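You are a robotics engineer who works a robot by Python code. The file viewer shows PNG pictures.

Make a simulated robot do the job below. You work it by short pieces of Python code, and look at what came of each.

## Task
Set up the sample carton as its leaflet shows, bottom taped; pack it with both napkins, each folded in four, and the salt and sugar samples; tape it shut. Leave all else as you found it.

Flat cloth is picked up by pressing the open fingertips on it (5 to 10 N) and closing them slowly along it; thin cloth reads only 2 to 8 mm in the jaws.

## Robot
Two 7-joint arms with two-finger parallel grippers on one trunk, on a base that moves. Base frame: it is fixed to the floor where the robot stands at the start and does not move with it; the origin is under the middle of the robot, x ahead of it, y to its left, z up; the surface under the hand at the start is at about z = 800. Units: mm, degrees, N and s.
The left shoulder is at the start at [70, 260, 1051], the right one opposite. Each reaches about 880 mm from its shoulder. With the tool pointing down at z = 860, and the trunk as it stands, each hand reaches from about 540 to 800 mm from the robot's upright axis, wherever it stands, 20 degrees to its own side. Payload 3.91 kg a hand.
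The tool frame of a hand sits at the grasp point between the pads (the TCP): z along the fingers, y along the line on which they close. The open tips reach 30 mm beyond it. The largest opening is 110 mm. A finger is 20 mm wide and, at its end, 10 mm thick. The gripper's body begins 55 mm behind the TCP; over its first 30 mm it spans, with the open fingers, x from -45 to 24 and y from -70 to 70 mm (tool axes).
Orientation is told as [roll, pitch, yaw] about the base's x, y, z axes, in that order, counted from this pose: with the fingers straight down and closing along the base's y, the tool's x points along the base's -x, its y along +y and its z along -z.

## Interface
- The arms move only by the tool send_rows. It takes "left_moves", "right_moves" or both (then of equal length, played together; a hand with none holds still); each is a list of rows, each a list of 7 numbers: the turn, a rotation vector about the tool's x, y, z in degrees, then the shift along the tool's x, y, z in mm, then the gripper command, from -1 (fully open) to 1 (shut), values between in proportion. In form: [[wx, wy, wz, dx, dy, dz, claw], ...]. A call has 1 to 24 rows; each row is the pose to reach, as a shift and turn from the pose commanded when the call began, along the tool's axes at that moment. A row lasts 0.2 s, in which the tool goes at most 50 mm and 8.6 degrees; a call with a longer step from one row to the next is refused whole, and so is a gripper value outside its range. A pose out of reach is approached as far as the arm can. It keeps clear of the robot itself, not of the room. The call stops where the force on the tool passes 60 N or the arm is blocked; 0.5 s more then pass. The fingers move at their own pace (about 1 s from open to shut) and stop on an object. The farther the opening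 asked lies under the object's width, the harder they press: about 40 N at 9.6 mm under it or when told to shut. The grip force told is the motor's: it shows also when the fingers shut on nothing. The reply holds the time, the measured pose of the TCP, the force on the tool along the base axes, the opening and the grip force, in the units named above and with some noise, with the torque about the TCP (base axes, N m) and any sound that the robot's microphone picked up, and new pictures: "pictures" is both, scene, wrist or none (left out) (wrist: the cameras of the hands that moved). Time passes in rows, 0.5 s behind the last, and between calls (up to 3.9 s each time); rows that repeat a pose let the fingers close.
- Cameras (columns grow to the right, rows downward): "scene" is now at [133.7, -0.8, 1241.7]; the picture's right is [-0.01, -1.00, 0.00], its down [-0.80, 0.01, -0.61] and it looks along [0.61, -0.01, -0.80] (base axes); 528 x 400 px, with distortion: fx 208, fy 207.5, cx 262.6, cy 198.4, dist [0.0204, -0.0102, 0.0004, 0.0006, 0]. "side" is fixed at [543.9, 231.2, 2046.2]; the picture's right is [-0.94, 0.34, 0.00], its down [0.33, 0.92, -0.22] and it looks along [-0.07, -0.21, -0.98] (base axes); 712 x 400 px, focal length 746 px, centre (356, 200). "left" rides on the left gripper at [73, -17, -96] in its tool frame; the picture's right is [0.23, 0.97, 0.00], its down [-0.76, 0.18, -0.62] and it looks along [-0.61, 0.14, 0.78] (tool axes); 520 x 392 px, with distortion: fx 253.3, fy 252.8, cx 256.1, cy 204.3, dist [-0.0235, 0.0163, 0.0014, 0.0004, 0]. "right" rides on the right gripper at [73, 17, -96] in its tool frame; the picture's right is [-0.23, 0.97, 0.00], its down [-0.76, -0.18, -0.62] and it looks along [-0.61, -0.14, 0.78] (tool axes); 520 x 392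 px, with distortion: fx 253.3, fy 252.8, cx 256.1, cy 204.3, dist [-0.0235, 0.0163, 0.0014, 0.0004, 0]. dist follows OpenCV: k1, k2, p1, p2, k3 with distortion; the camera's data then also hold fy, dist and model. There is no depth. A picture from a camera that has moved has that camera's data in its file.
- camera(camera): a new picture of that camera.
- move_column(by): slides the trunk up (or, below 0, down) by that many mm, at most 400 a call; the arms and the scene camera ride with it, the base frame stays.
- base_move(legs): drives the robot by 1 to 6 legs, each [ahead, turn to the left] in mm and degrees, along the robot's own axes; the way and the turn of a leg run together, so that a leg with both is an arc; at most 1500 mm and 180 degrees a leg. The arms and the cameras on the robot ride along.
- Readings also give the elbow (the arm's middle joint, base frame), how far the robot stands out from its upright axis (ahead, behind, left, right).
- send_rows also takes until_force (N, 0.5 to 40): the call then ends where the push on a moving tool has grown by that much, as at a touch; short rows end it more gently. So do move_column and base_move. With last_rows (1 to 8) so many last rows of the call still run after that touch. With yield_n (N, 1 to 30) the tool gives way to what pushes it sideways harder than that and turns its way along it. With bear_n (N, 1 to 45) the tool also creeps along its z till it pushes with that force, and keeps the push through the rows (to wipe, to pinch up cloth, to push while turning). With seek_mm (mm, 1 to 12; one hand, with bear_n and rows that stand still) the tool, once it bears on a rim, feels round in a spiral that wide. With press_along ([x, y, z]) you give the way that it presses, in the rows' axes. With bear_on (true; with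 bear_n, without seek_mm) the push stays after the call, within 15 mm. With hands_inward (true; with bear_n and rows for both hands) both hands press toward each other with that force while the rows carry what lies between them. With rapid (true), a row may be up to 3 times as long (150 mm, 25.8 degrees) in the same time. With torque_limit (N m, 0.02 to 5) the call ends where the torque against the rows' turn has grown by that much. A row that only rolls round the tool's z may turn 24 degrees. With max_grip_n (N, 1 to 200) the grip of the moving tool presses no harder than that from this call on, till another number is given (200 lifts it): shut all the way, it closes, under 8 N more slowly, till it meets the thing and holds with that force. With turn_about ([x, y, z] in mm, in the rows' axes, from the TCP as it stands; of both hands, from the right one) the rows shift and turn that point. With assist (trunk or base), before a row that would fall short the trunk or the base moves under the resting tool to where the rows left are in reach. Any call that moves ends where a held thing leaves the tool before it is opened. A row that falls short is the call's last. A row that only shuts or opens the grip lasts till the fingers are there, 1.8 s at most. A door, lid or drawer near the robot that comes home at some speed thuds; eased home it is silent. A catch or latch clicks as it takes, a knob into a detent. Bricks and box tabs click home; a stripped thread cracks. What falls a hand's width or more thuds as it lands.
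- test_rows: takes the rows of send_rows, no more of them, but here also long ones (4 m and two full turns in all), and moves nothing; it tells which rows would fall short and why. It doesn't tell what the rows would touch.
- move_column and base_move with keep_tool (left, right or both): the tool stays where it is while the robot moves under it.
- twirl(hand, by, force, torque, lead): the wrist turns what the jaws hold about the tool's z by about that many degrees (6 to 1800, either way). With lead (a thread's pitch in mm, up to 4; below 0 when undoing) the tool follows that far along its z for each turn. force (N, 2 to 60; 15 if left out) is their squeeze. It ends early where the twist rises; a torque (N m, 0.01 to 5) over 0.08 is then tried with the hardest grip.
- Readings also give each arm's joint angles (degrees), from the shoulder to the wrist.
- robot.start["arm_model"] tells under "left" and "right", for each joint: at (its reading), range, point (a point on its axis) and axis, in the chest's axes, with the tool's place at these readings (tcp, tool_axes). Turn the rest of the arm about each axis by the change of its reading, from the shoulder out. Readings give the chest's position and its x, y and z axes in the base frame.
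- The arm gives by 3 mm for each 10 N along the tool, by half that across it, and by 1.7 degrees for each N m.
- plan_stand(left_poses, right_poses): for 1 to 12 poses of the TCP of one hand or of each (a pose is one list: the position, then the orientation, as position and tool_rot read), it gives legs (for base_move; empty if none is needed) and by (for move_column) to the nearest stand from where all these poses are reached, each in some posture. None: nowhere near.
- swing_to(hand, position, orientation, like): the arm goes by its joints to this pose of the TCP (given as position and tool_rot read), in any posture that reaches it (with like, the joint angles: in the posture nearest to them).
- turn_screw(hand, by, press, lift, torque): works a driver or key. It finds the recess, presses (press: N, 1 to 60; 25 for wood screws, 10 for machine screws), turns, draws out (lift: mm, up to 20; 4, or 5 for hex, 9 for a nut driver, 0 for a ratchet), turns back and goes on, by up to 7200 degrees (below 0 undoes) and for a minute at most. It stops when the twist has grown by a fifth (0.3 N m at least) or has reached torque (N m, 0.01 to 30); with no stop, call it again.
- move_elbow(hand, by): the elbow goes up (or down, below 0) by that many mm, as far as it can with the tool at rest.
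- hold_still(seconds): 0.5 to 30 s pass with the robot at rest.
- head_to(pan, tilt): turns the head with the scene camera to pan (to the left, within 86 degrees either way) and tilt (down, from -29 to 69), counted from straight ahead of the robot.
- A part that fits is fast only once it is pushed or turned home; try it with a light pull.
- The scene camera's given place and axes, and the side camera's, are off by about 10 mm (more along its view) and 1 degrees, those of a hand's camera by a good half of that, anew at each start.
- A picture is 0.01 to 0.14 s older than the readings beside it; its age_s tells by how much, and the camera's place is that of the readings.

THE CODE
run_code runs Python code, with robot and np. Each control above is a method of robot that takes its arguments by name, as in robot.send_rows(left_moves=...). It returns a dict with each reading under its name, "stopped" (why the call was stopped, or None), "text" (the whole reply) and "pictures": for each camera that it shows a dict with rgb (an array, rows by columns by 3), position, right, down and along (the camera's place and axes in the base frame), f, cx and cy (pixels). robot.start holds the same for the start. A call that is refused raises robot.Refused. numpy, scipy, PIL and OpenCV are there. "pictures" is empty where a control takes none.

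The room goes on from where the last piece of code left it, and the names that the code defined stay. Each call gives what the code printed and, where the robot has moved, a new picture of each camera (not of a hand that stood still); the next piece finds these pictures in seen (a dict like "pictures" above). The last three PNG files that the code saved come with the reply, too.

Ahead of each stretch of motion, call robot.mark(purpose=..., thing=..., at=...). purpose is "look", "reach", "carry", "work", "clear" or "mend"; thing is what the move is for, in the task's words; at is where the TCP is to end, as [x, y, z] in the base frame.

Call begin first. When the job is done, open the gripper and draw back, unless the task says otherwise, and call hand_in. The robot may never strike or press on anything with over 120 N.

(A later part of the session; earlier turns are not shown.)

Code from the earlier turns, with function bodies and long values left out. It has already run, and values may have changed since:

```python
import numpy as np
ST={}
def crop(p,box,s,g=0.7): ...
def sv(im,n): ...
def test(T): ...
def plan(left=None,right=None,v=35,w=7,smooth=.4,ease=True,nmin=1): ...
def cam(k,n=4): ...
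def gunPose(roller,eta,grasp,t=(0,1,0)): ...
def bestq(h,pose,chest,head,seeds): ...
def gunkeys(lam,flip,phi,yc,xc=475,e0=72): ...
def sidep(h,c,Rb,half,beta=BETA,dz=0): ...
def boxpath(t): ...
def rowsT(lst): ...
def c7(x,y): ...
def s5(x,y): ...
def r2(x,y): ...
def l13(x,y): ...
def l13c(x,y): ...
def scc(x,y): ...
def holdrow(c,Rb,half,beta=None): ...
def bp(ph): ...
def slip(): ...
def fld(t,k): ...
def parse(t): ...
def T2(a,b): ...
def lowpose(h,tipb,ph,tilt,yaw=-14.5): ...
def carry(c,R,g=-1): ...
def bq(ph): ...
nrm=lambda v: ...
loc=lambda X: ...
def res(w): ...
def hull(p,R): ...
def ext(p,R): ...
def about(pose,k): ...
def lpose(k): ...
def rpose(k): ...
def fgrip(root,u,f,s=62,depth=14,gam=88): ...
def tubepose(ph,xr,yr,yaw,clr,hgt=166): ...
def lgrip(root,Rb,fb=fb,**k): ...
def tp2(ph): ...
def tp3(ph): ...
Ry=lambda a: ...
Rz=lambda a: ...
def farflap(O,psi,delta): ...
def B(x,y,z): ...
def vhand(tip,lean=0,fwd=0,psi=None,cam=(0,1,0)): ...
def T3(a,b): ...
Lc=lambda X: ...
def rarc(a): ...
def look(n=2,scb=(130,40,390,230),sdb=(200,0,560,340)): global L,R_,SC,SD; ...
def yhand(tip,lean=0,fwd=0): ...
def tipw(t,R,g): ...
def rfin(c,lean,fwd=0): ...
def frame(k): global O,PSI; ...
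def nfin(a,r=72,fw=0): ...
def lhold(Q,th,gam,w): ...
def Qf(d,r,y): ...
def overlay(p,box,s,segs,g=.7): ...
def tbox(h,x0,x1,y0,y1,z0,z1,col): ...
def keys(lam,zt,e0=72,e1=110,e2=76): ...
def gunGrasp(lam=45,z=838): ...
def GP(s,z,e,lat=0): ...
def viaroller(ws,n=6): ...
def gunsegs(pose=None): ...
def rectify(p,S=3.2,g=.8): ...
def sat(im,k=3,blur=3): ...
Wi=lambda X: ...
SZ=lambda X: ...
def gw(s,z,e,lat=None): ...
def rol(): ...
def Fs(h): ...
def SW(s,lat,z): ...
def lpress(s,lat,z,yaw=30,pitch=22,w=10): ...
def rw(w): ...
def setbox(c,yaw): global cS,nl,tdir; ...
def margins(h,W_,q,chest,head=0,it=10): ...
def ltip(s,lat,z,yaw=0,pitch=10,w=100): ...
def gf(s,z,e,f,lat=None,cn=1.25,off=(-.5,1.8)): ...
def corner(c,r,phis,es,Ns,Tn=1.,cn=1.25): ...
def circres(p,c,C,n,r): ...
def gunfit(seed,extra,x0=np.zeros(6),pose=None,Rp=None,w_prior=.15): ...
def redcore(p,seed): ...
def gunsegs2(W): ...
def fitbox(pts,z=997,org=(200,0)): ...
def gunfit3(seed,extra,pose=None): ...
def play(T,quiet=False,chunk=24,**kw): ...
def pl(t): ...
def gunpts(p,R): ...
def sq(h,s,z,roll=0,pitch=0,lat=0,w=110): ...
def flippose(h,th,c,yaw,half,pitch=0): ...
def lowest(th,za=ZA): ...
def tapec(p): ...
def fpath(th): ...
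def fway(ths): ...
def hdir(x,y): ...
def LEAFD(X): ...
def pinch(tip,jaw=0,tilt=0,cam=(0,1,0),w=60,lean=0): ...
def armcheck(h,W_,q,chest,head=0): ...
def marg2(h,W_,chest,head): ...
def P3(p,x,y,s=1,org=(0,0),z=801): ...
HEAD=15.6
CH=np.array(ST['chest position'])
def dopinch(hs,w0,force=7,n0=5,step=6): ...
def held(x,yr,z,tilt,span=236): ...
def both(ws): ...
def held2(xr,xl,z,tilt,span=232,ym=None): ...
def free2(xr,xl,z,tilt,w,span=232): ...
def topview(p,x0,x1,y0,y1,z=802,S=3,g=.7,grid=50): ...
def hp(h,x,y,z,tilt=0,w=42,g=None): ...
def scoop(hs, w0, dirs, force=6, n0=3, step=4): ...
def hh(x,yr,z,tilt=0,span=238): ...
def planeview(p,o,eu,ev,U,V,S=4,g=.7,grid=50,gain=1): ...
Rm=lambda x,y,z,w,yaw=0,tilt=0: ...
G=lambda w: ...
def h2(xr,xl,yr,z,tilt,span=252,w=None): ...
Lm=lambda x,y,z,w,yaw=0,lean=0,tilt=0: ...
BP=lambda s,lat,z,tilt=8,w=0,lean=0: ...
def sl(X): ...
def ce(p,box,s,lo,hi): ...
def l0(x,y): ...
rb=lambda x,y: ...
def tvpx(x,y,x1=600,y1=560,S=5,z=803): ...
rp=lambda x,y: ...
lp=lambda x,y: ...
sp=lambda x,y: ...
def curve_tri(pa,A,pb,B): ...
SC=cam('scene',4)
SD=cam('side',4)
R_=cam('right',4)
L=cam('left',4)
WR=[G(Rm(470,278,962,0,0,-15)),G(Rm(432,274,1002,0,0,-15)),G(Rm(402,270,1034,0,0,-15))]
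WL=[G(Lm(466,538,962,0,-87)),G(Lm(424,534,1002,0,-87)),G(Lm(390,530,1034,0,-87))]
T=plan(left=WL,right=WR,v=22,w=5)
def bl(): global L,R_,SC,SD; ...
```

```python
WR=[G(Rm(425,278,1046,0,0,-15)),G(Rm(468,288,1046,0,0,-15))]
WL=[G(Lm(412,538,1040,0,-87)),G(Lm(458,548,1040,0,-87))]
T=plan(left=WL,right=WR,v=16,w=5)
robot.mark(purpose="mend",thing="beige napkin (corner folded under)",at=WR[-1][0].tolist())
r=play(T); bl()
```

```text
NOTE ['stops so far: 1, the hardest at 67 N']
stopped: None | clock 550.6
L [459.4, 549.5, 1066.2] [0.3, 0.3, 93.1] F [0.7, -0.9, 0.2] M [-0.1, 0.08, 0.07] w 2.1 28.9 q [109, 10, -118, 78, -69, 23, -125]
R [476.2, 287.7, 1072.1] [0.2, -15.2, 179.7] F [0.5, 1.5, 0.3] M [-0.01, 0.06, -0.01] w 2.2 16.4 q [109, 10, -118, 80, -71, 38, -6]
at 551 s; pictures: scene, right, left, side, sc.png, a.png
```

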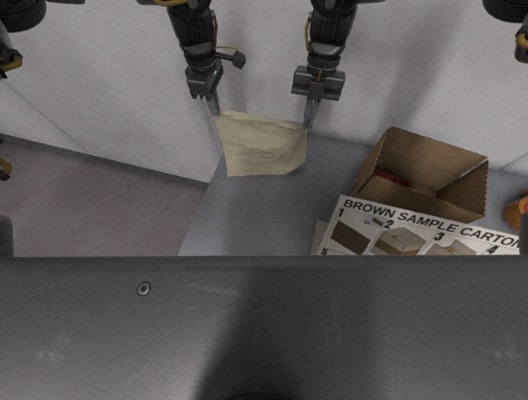

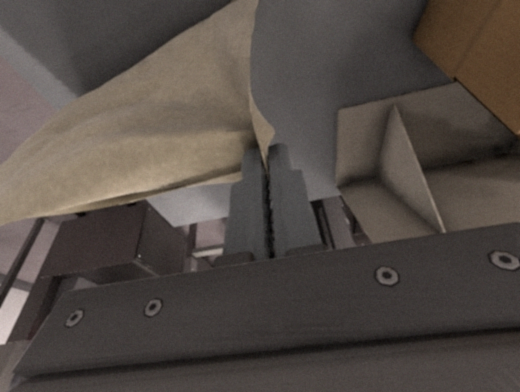

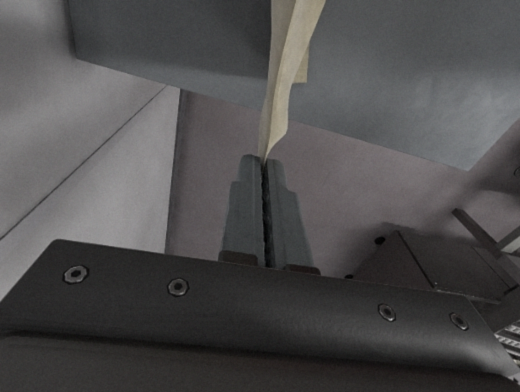

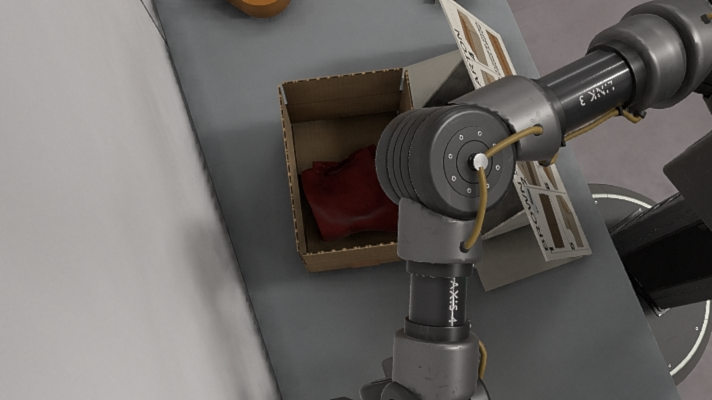

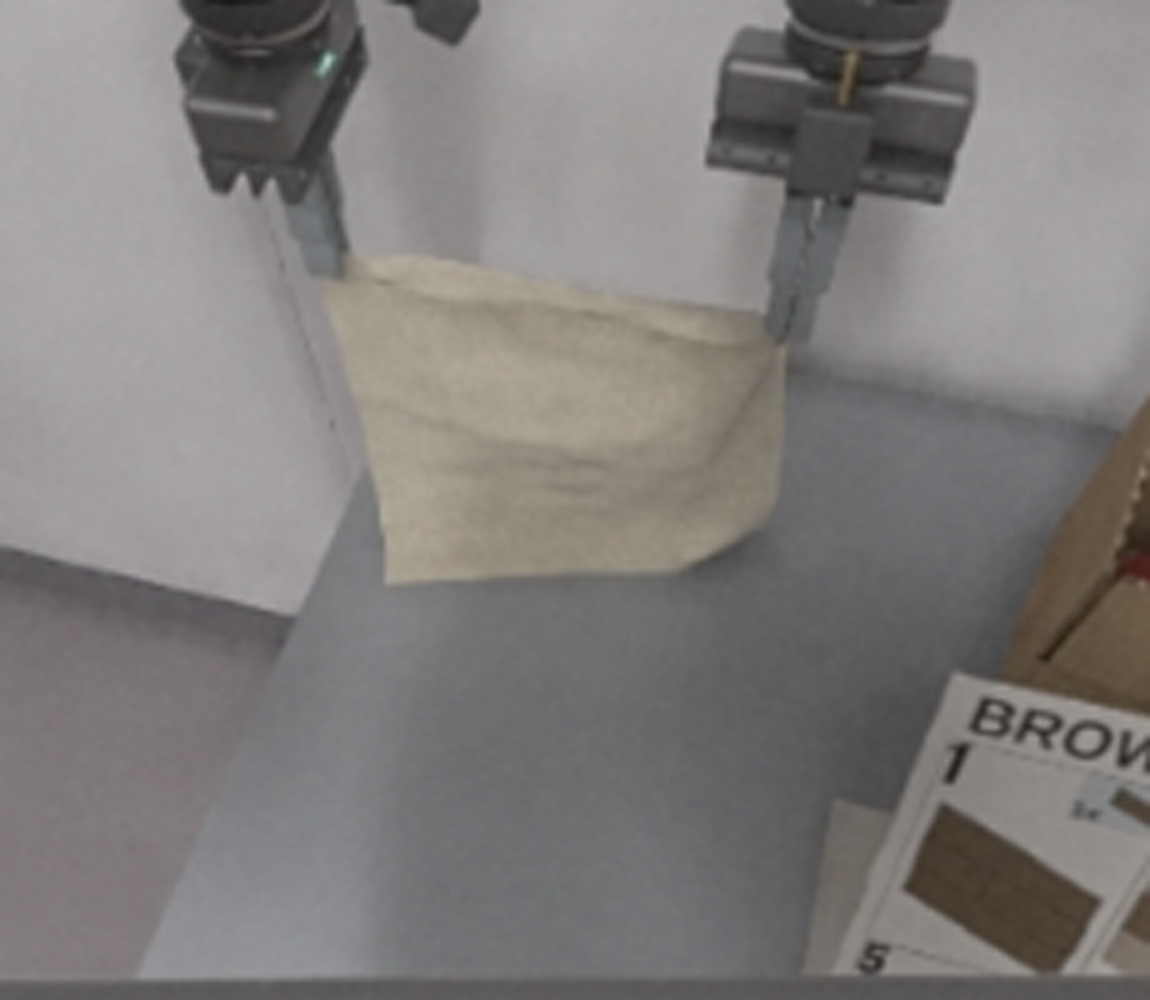

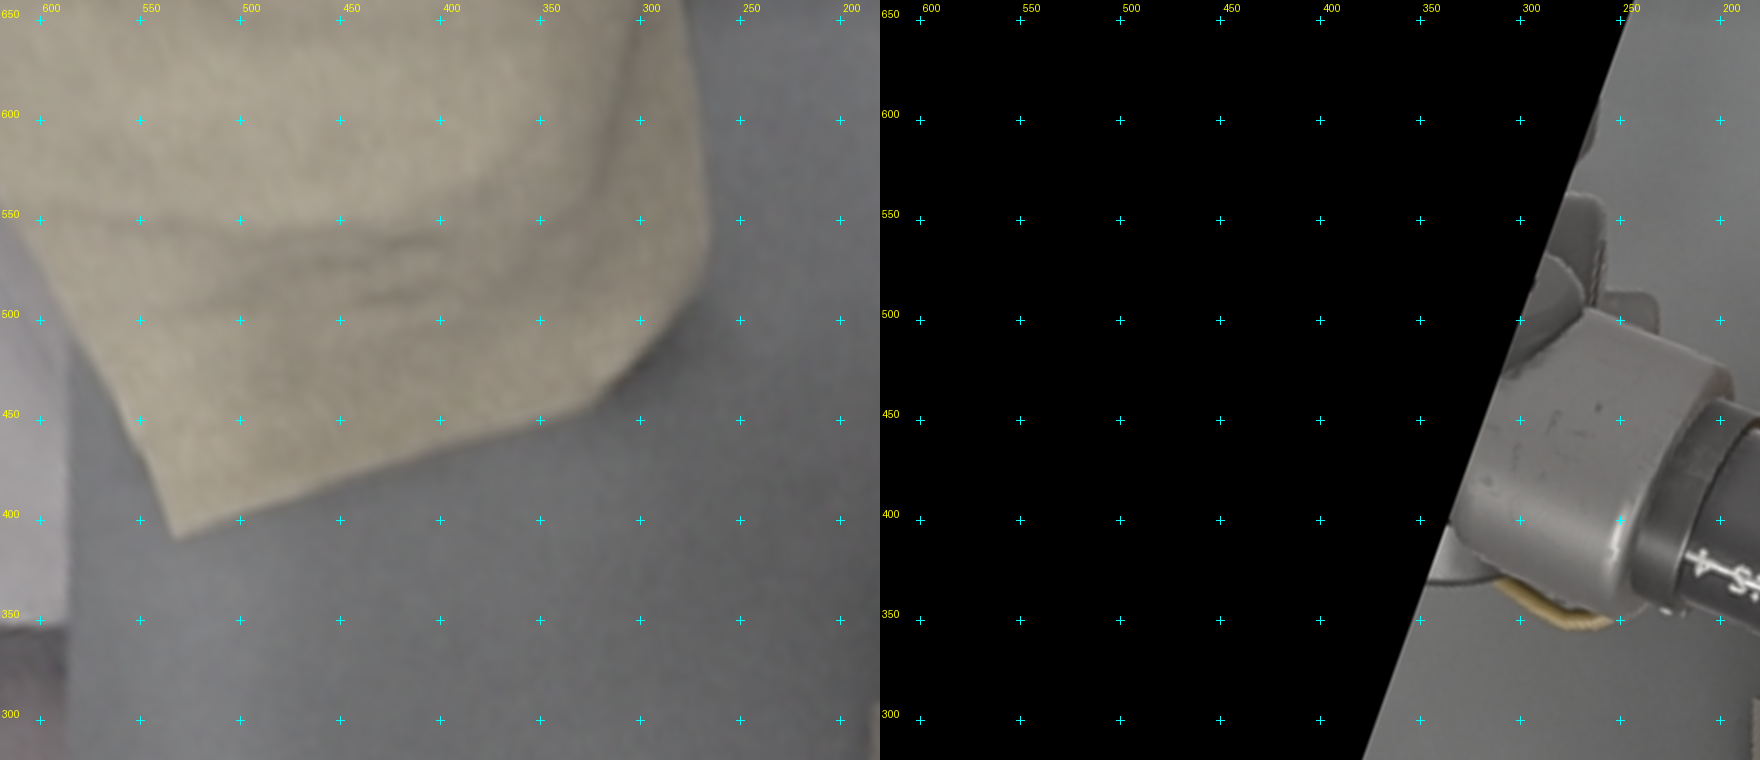

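```python
WR=[G(Rm(495,284,1066,0,0,-8)),G(Rm(525,281,1076,0,0,0))]
WL=[G(Lm(492,544,1064,0,-87)),G(Lm(525,541,1076,0,-87))]
T=plan(left=WL,right=WR,v=16,w=5)
qR=np.array(ST['right_joint angles']);qL=np.array(ST['left_joint angles'])
WR2=[Rm(510,281,1045,0),Rm(460,281,1000,0),Rm(410,281,955,0),Rm(372,281,918,0),Rm(410,281,900,0),Rm(450,281,865,0),Rm(480,281,830,0),Rm(490,281,812,0)]
WL2=[Lm(510,541,1045,0,-87),Lm(460,541,1000,0,-87),Lm(410,541,955,0,-87),Lm(372,541,918,0,-87),Lm(410,541,900,0,-87),Lm(450,541,865,0,-87),Lm(480,541,830,0,-87),Lm(490,541,812,0,-87)]
armcheck('right',WR+WR2,qR,CH,HEAD); armcheck('left',WL+WL2,qL,CH,HEAD)
```

```text
r [ 499.  284. 1096.] err 0 marg 20 [116, 10, -124, 82, -64, 37, -3] el [ 402.   82. 1427.] leaf 276 xmax 526
  r [ 525.  281. 1106.] err 0 marg 19 [117, 10, -123, 83, -65, 29, -3] el [ 399.   77. 1433.] leaf 289 xmax 525
  r [ 510.  281. 1075.] err 0 marg 20 [113, 12, -122, 87, -64, 24, 0] el [ 408.   72. 1414.] leaf 271 xmax 510
  r [ 460.  281. 1030.] err 0 marg 21 [109, 13, -120, 99, -63, 15, 10] el [ 417.   65. 1389.] leaf 217 xmax 460
  r [410. 281. 985.] err 0 marg 22 [104, 13, -118, 107, -62, 6, 18] el [ 425.   70. 1357.] leaf 172 xmax 425
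  r [372. 281. 948.] err 0 marg 22 [99, 11, -118, 112, -62, -1, 24] el [ 429.   82. 1325.] leaf 142 xmax 429
  r [410. 281. 930.] err 0 marg 21 [96, 13, -118, 103, -63, 0, 14] el [ 432.   73. 1302.] leaf 172 xmax 432
  r [450. 281. 895.] err 0 marg 21 [91, 13, -117, 91, -63, 0, 4] el [ 433.   73. 1269.] leaf 206 xmax 450
  r [480. 281. 860.] err 0 marg 20 [85, 12, -115, 79, -64, -1, -6] el [ 429.   77. 1231.] leaf 192 xmax 481
  r [490. 281. 842.] err 0 marg 21 [82, 11, -114, 74, -63, -1, -10] el [ 426.   82. 1214.] leaf 181 xmax 491
  l [ 492.  544. 1094.] err 0 marg 19 [113, 3, -128, 68, -64, 35, -128] el [ 259.  620. 1412.] leaf 434 xmax 492
  l [ 525.  541. 1106.] err 0 marg 13 [112, -4, -134, 54, -64, 44, -134] el [ 272.  578. 1402.] leaf 452 xmax 525
  l [ 510.  541. 1075.] err 0 marg 19 [110, 0, -128, 60, -65, 36, -131] el [ 272.  603. 1389.] leaf 437 xmax 510
  l [ 460.  541. 1030.] err 0 marg 20 [107, 9, -122, 79, -64, 22, -122] el [ 261.  656. 1374.] leaf 406 xmax 460
  l [410. 541. 985.] err 0 marg 21 [103, 14, -120, 92, -63, 12, -115] el [ 252.  690. 1348.] leaf 384 xmax 410
  l [372. 541. 948.] err 0 marg 21 [99, 17, -119, 99, -63, 4, -112] el [ 246.  711. 1319.] leaf 372 xmax 372
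  l [410. 541. 930.] err 0 marg 21 [95, 14, -118, 88, -63, 6, -119] el [ 258.  691. 1298.] leaf 384 xmax 410
  l [450. 541. 895.] err 0 marg 22 [90, 9, -119, 72, -62, 9, -127] el [ 272.  659. 1264.] leaf 400 xmax 450
  l [480. 541. 860.] err 0 marg 22 [84, 3, -120, 55, -62, 12, -136] el [ 280.  622. 1227.] leaf 405 xmax 480
  l [490. 541. 842.] err 0 marg 23 [82, 0, -121, 47, -61, 14, -140] el [ 282.  602. 1209.] leaf 401 xmax 490
at 551 s; pictures: none, as the robot has not moved
```

```python
WR=[G(Rm(495,284,1066,0,0,-8)),G(Rm(520,281,1076,0,0,0))]
WL=[G(Lm(492,544,1064,0,-87)),G(Lm(520,541,1076,0,-87))]
T=plan(left=WL,right=WR,v=16,w=5)
robot.mark(purpose="mend",thing="beige napkin (corner folded under)",at=WR[-1][0].tolist())
r=play(T)
def bl(box=(150,50,380,230)):
    global SC,SD,L,R_
    SC=cam('scene',4);SD=cam('side',2);R_=cam('right',2);L=cam('left',2)
    sv(crop(SC,box,6),'sc.png')
    sv(topview(SC,260,680,180,620,S=2.5),'a.png')
bl()
```

```text
NOTE ['stops so far: 1, the hardest at 67 N']
stopped: None | clock 552.8
L [521.5, 542.6, 1102.7] [0.2, 0.3, 93.0] F [0.6, -0.8, 0.1] M [-0.07, 0.08, 0.05] w 2.1 28.8 q [110, -2, -128, 51, -71, 39, -139]
R [519.9, 281.1, 1103.8] [0.1, -0.2, -179.9] F [0.4, 1.1, 0.3] M [0.02, 0.05, -0.01] w 2.2 16.6 q [114, 12, -119, 83, -70, 26, -5]
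at 554 s; pictures: scene, right, left, side, sc.png, a.png
```

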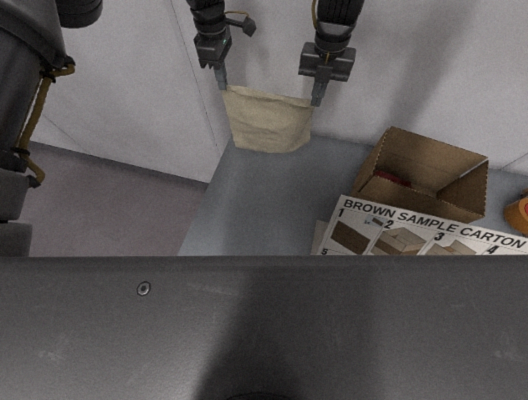

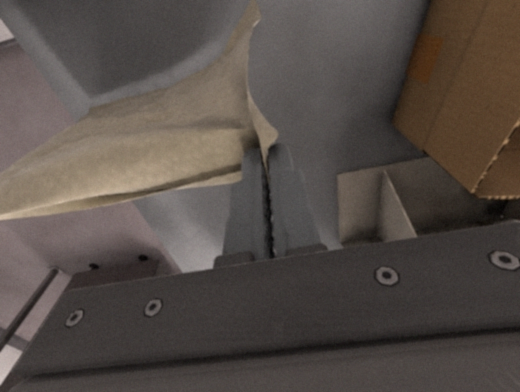

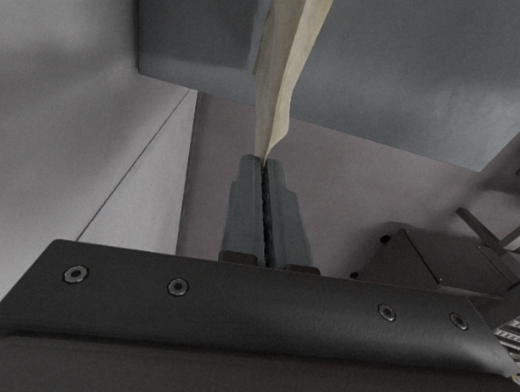

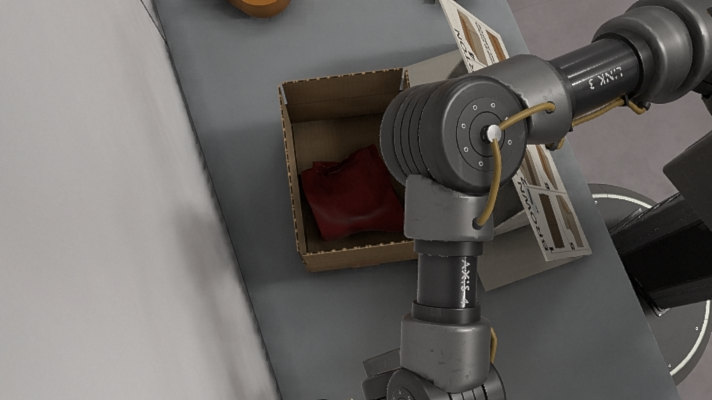

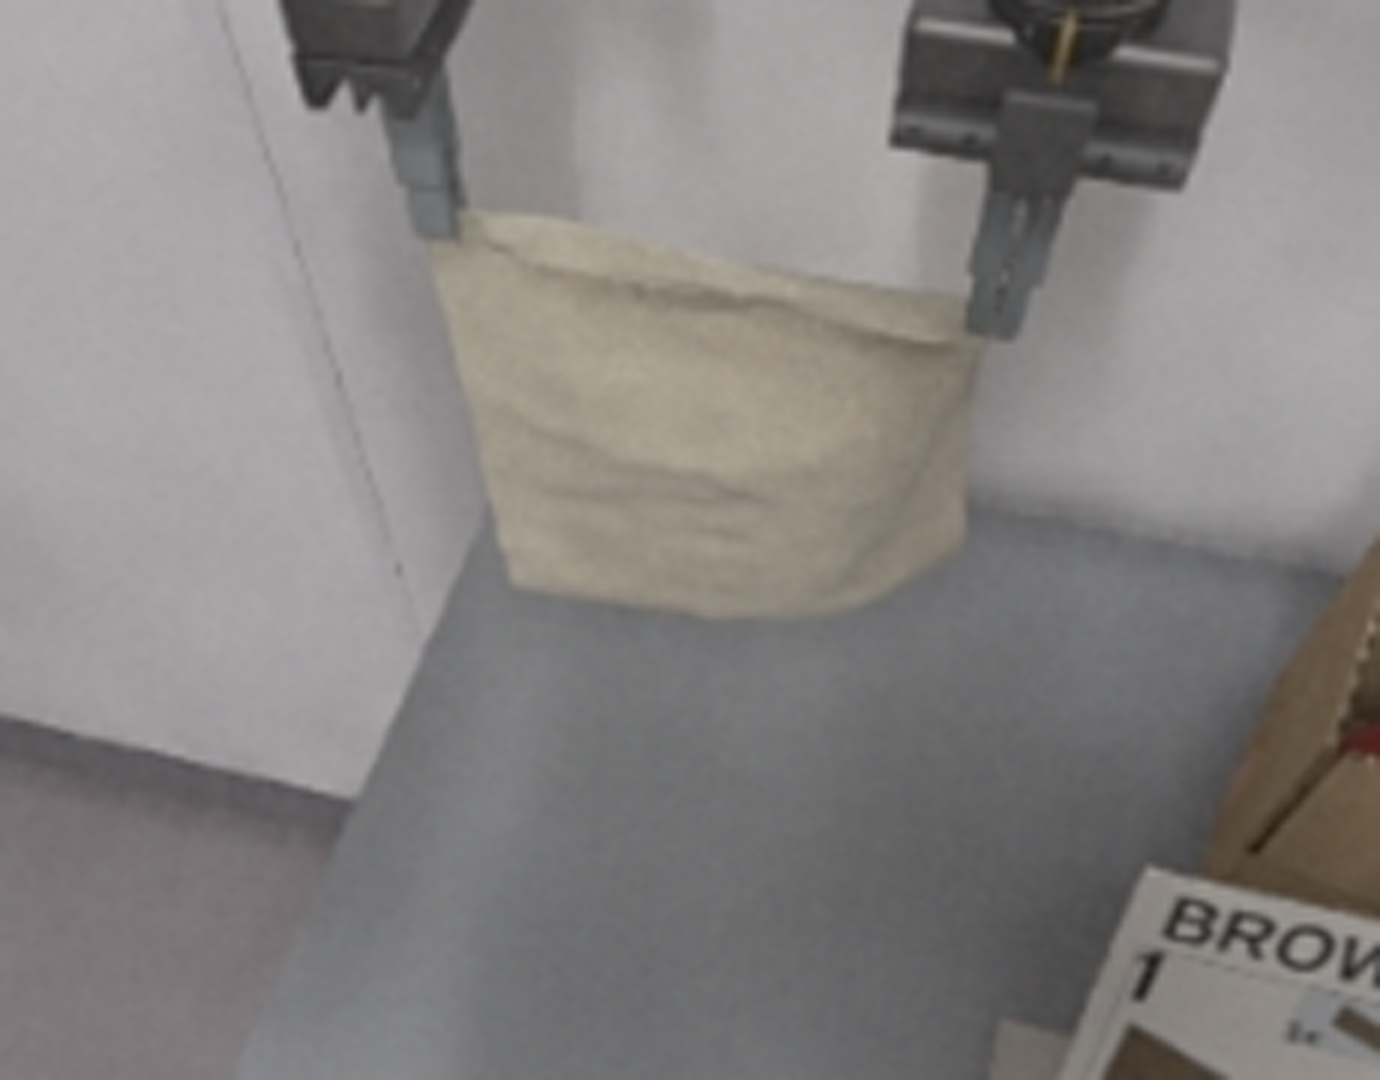

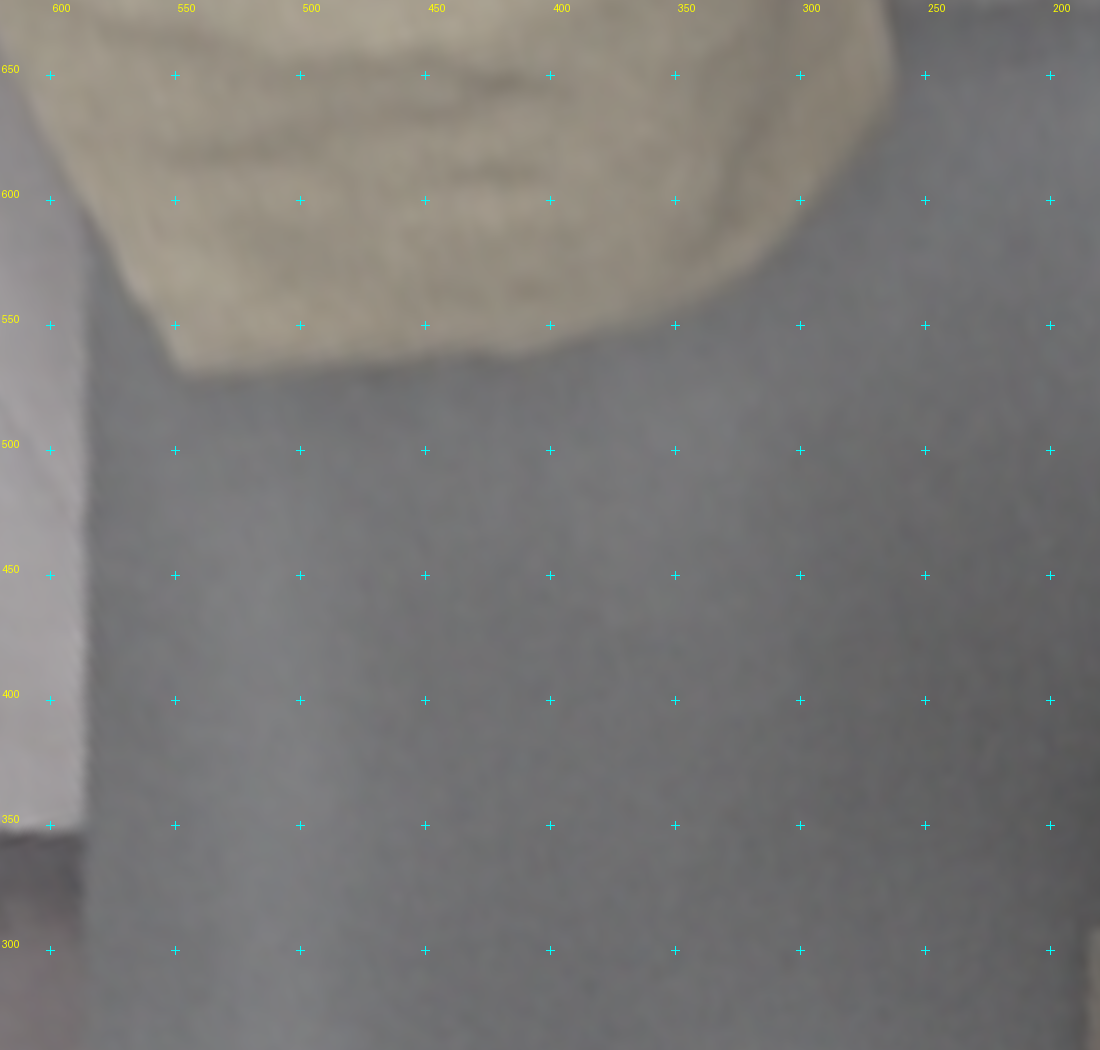

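```python
pth=[(506,1054),(480,1032),(444,996),(408,958),(376,922)]
WR=[G(Rm(x,281,z,0,0,0)) for x,z in pth]
WL=[G(Lm(x,541,z,0,-87)) for x,z in pth]
T=plan(left=WL,right=WR,v=18,w=5)
robot.mark(purpose="work",thing="beige napkin (first fold)",at=WR[-1][0].tolist())
r=play(T); bl((150,80,380,260))
```

```text
NOTE ['stops so far: 1, the hardest at 67 N']
stopped: None | clock 557.0
L [376.9, 542.3, 949.0] [0.3, 0.4, 93.1] F [0.5, -1.1, 0.2] M [-0.04, 0.06, 0.05] w 2.1 29.3 q [98, 18, -118, 98, -63, 4, -113]
R [375.3, 280.7, 949.9] [0.1, -0.2, -179.9] F [0.6, 1.6, 0.5] M [-0.03, 0.06, -0.01] w 2.2 17.1 q [99, 11, -118, 111, -62, -1, 22]
at 557 s; pictures: scene, right, left, side, sc.png, a.png
```

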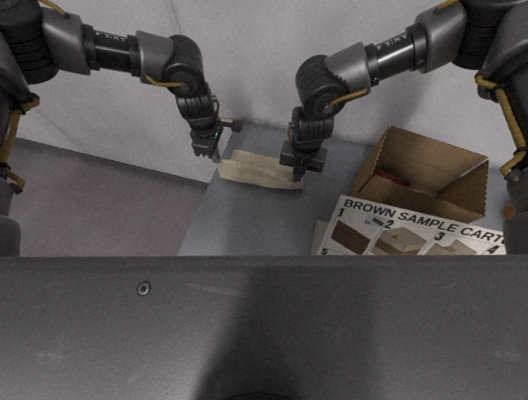

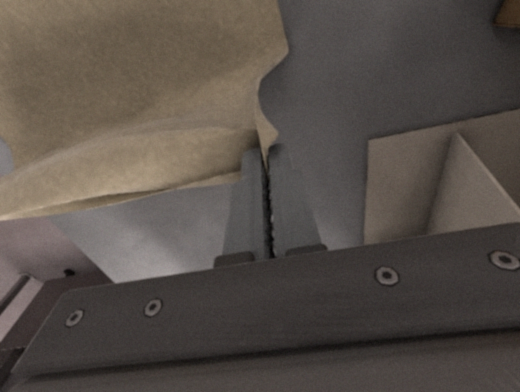

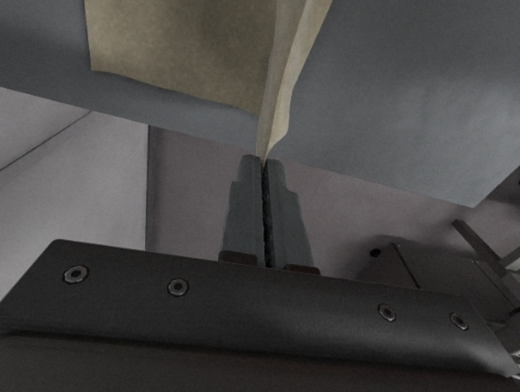

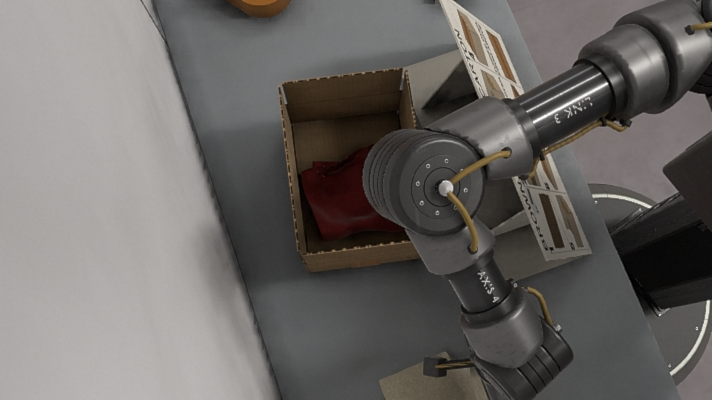

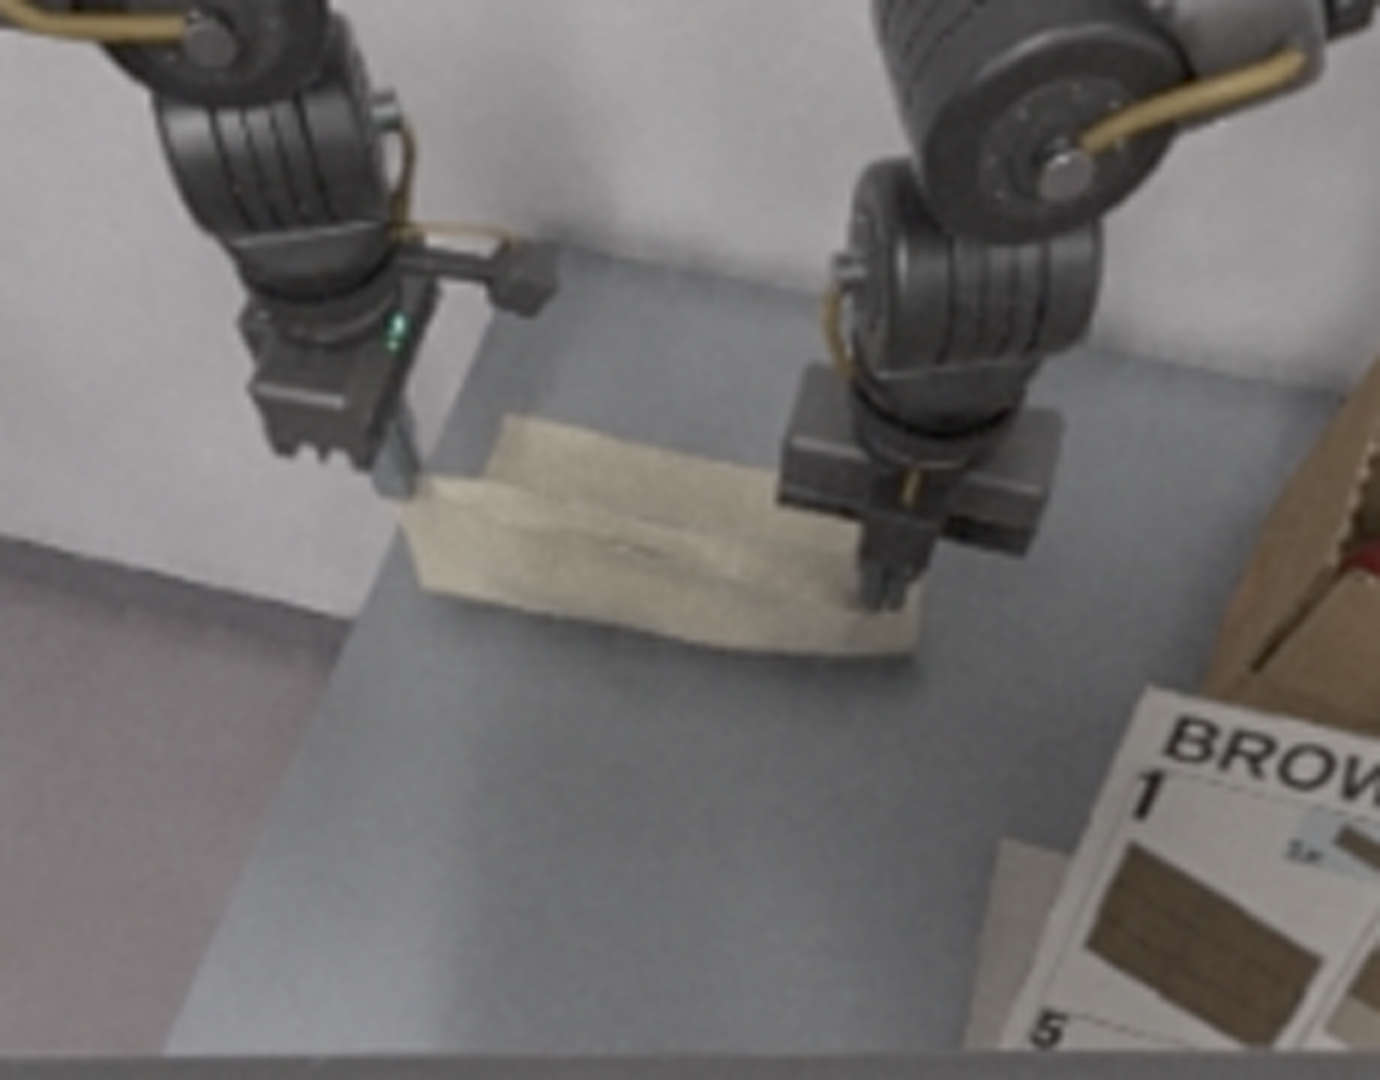

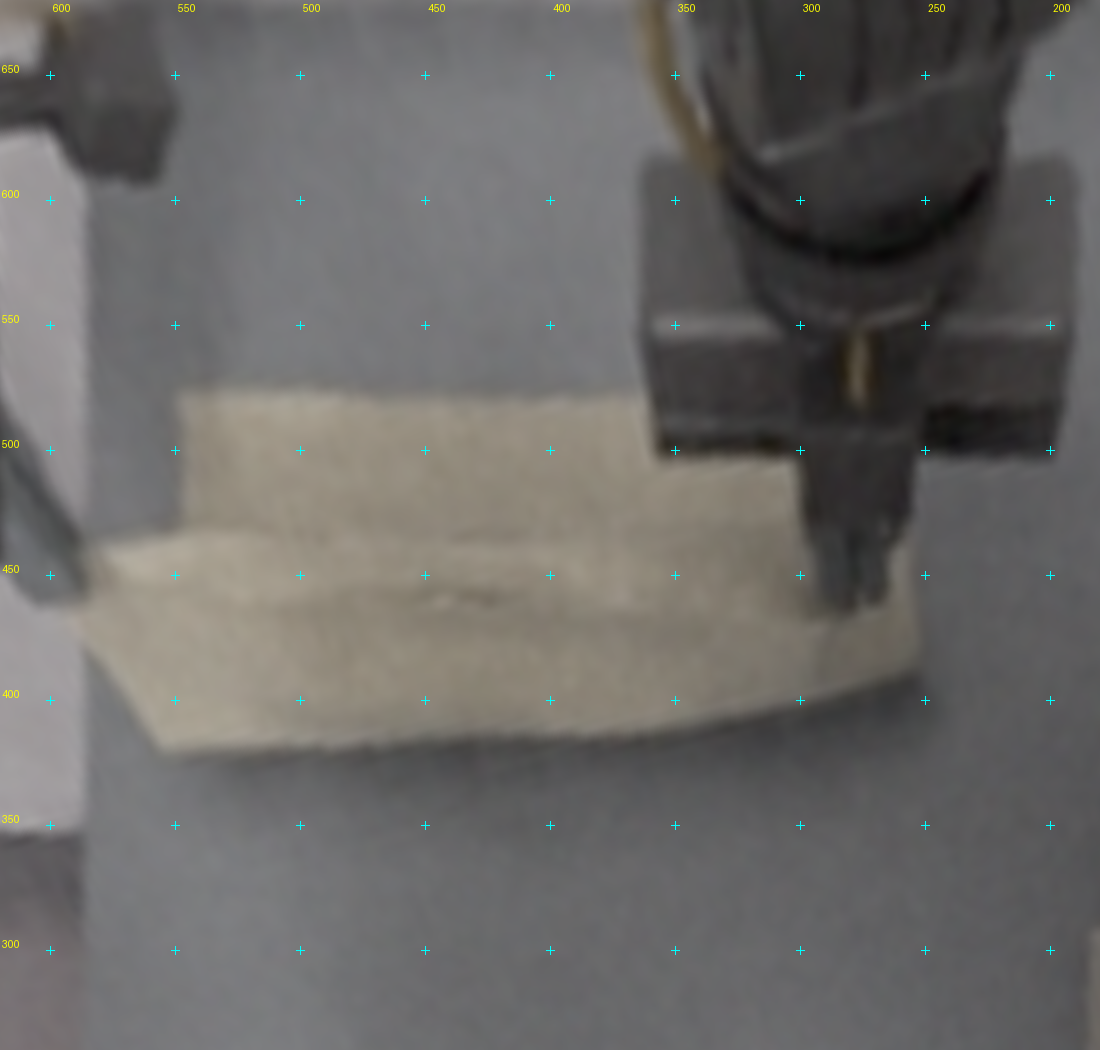

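```python
SD=cam('side',4)
sv(np.hstack([topview(SD,330,600,200,400,S=3),topview(R_,330,600,200,400,S=3),topview(L,330,600,400,600,S=3)]),'a.png')
```

```text
at 557 s; pictures: a.png
```

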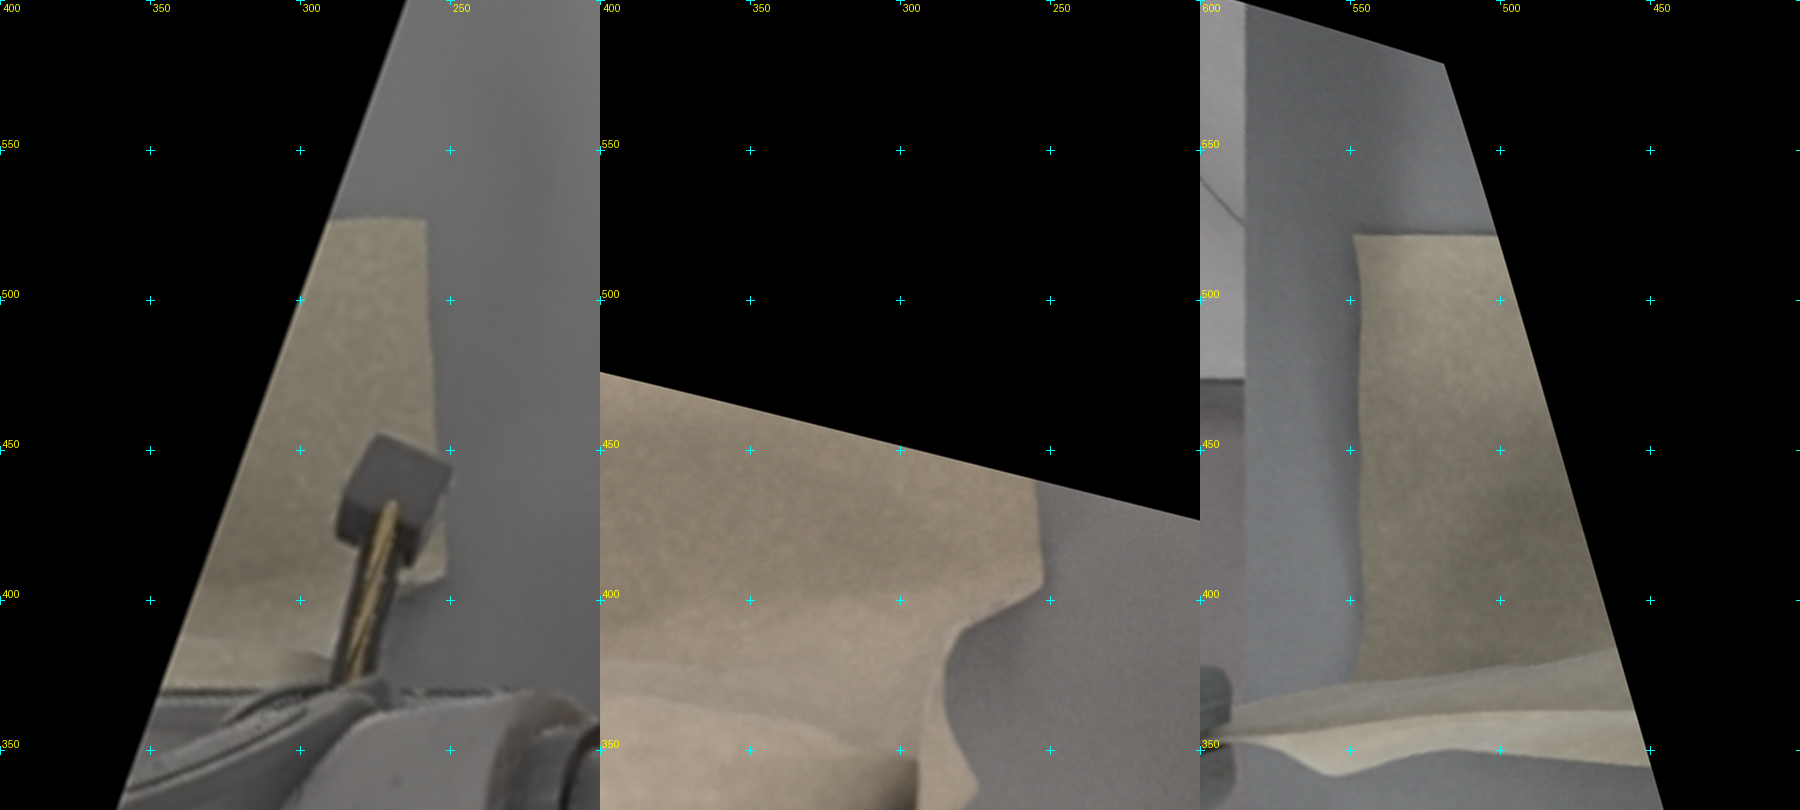

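```python
pth=[(412,906,.25),(448,880,.5),(475,846,.8),(490,814,1)]
WR=[G(Rm(x,281-4*u,z,0,0,0)) for x,z,u in pth]
WL=[G(Lm(x-1*u,541-5*u,z,0,-87-3*u)) for x,z,u in pth]
T=plan(left=WL,right=WR,v=18,w=5)
robot.mark(purpose="work",thing="beige napkin (first fold)",at=WR[-1][0].tolist())
r=play(T); bl((150,80,380,260))
sv(np.hstack([topview(SD,330,600,200,400,S=3),topview(R_,330,600,200,400,S=3),topview(L,330,600,400,600,S=3)]),'b.png')
```

```text
NOTE ['stops so far: 1, the hardest at 67 N']
stopped: None | clock 559.7
L [489.5, 537.1, 840.3] [0.2, 0.2, 90.2] F [0.3, -1.1, 0.4] M [-0.06, 0.05, 0.06] w 2.1 28.3 q [84, -1, -129, 49, -55, 19, -137]
R [489.6, 275.5, 841.1] [0.1, -0.3, -179.9] F [0.3, 1.4, 0.4] M [-0.01, 0.04, -0.01] w 2.2 17.4 q [87, 9, -127, 77, -53, 6, -4]
at 560 s; pictures: scene, right, left, side, sc.png, a.png, b.png
```

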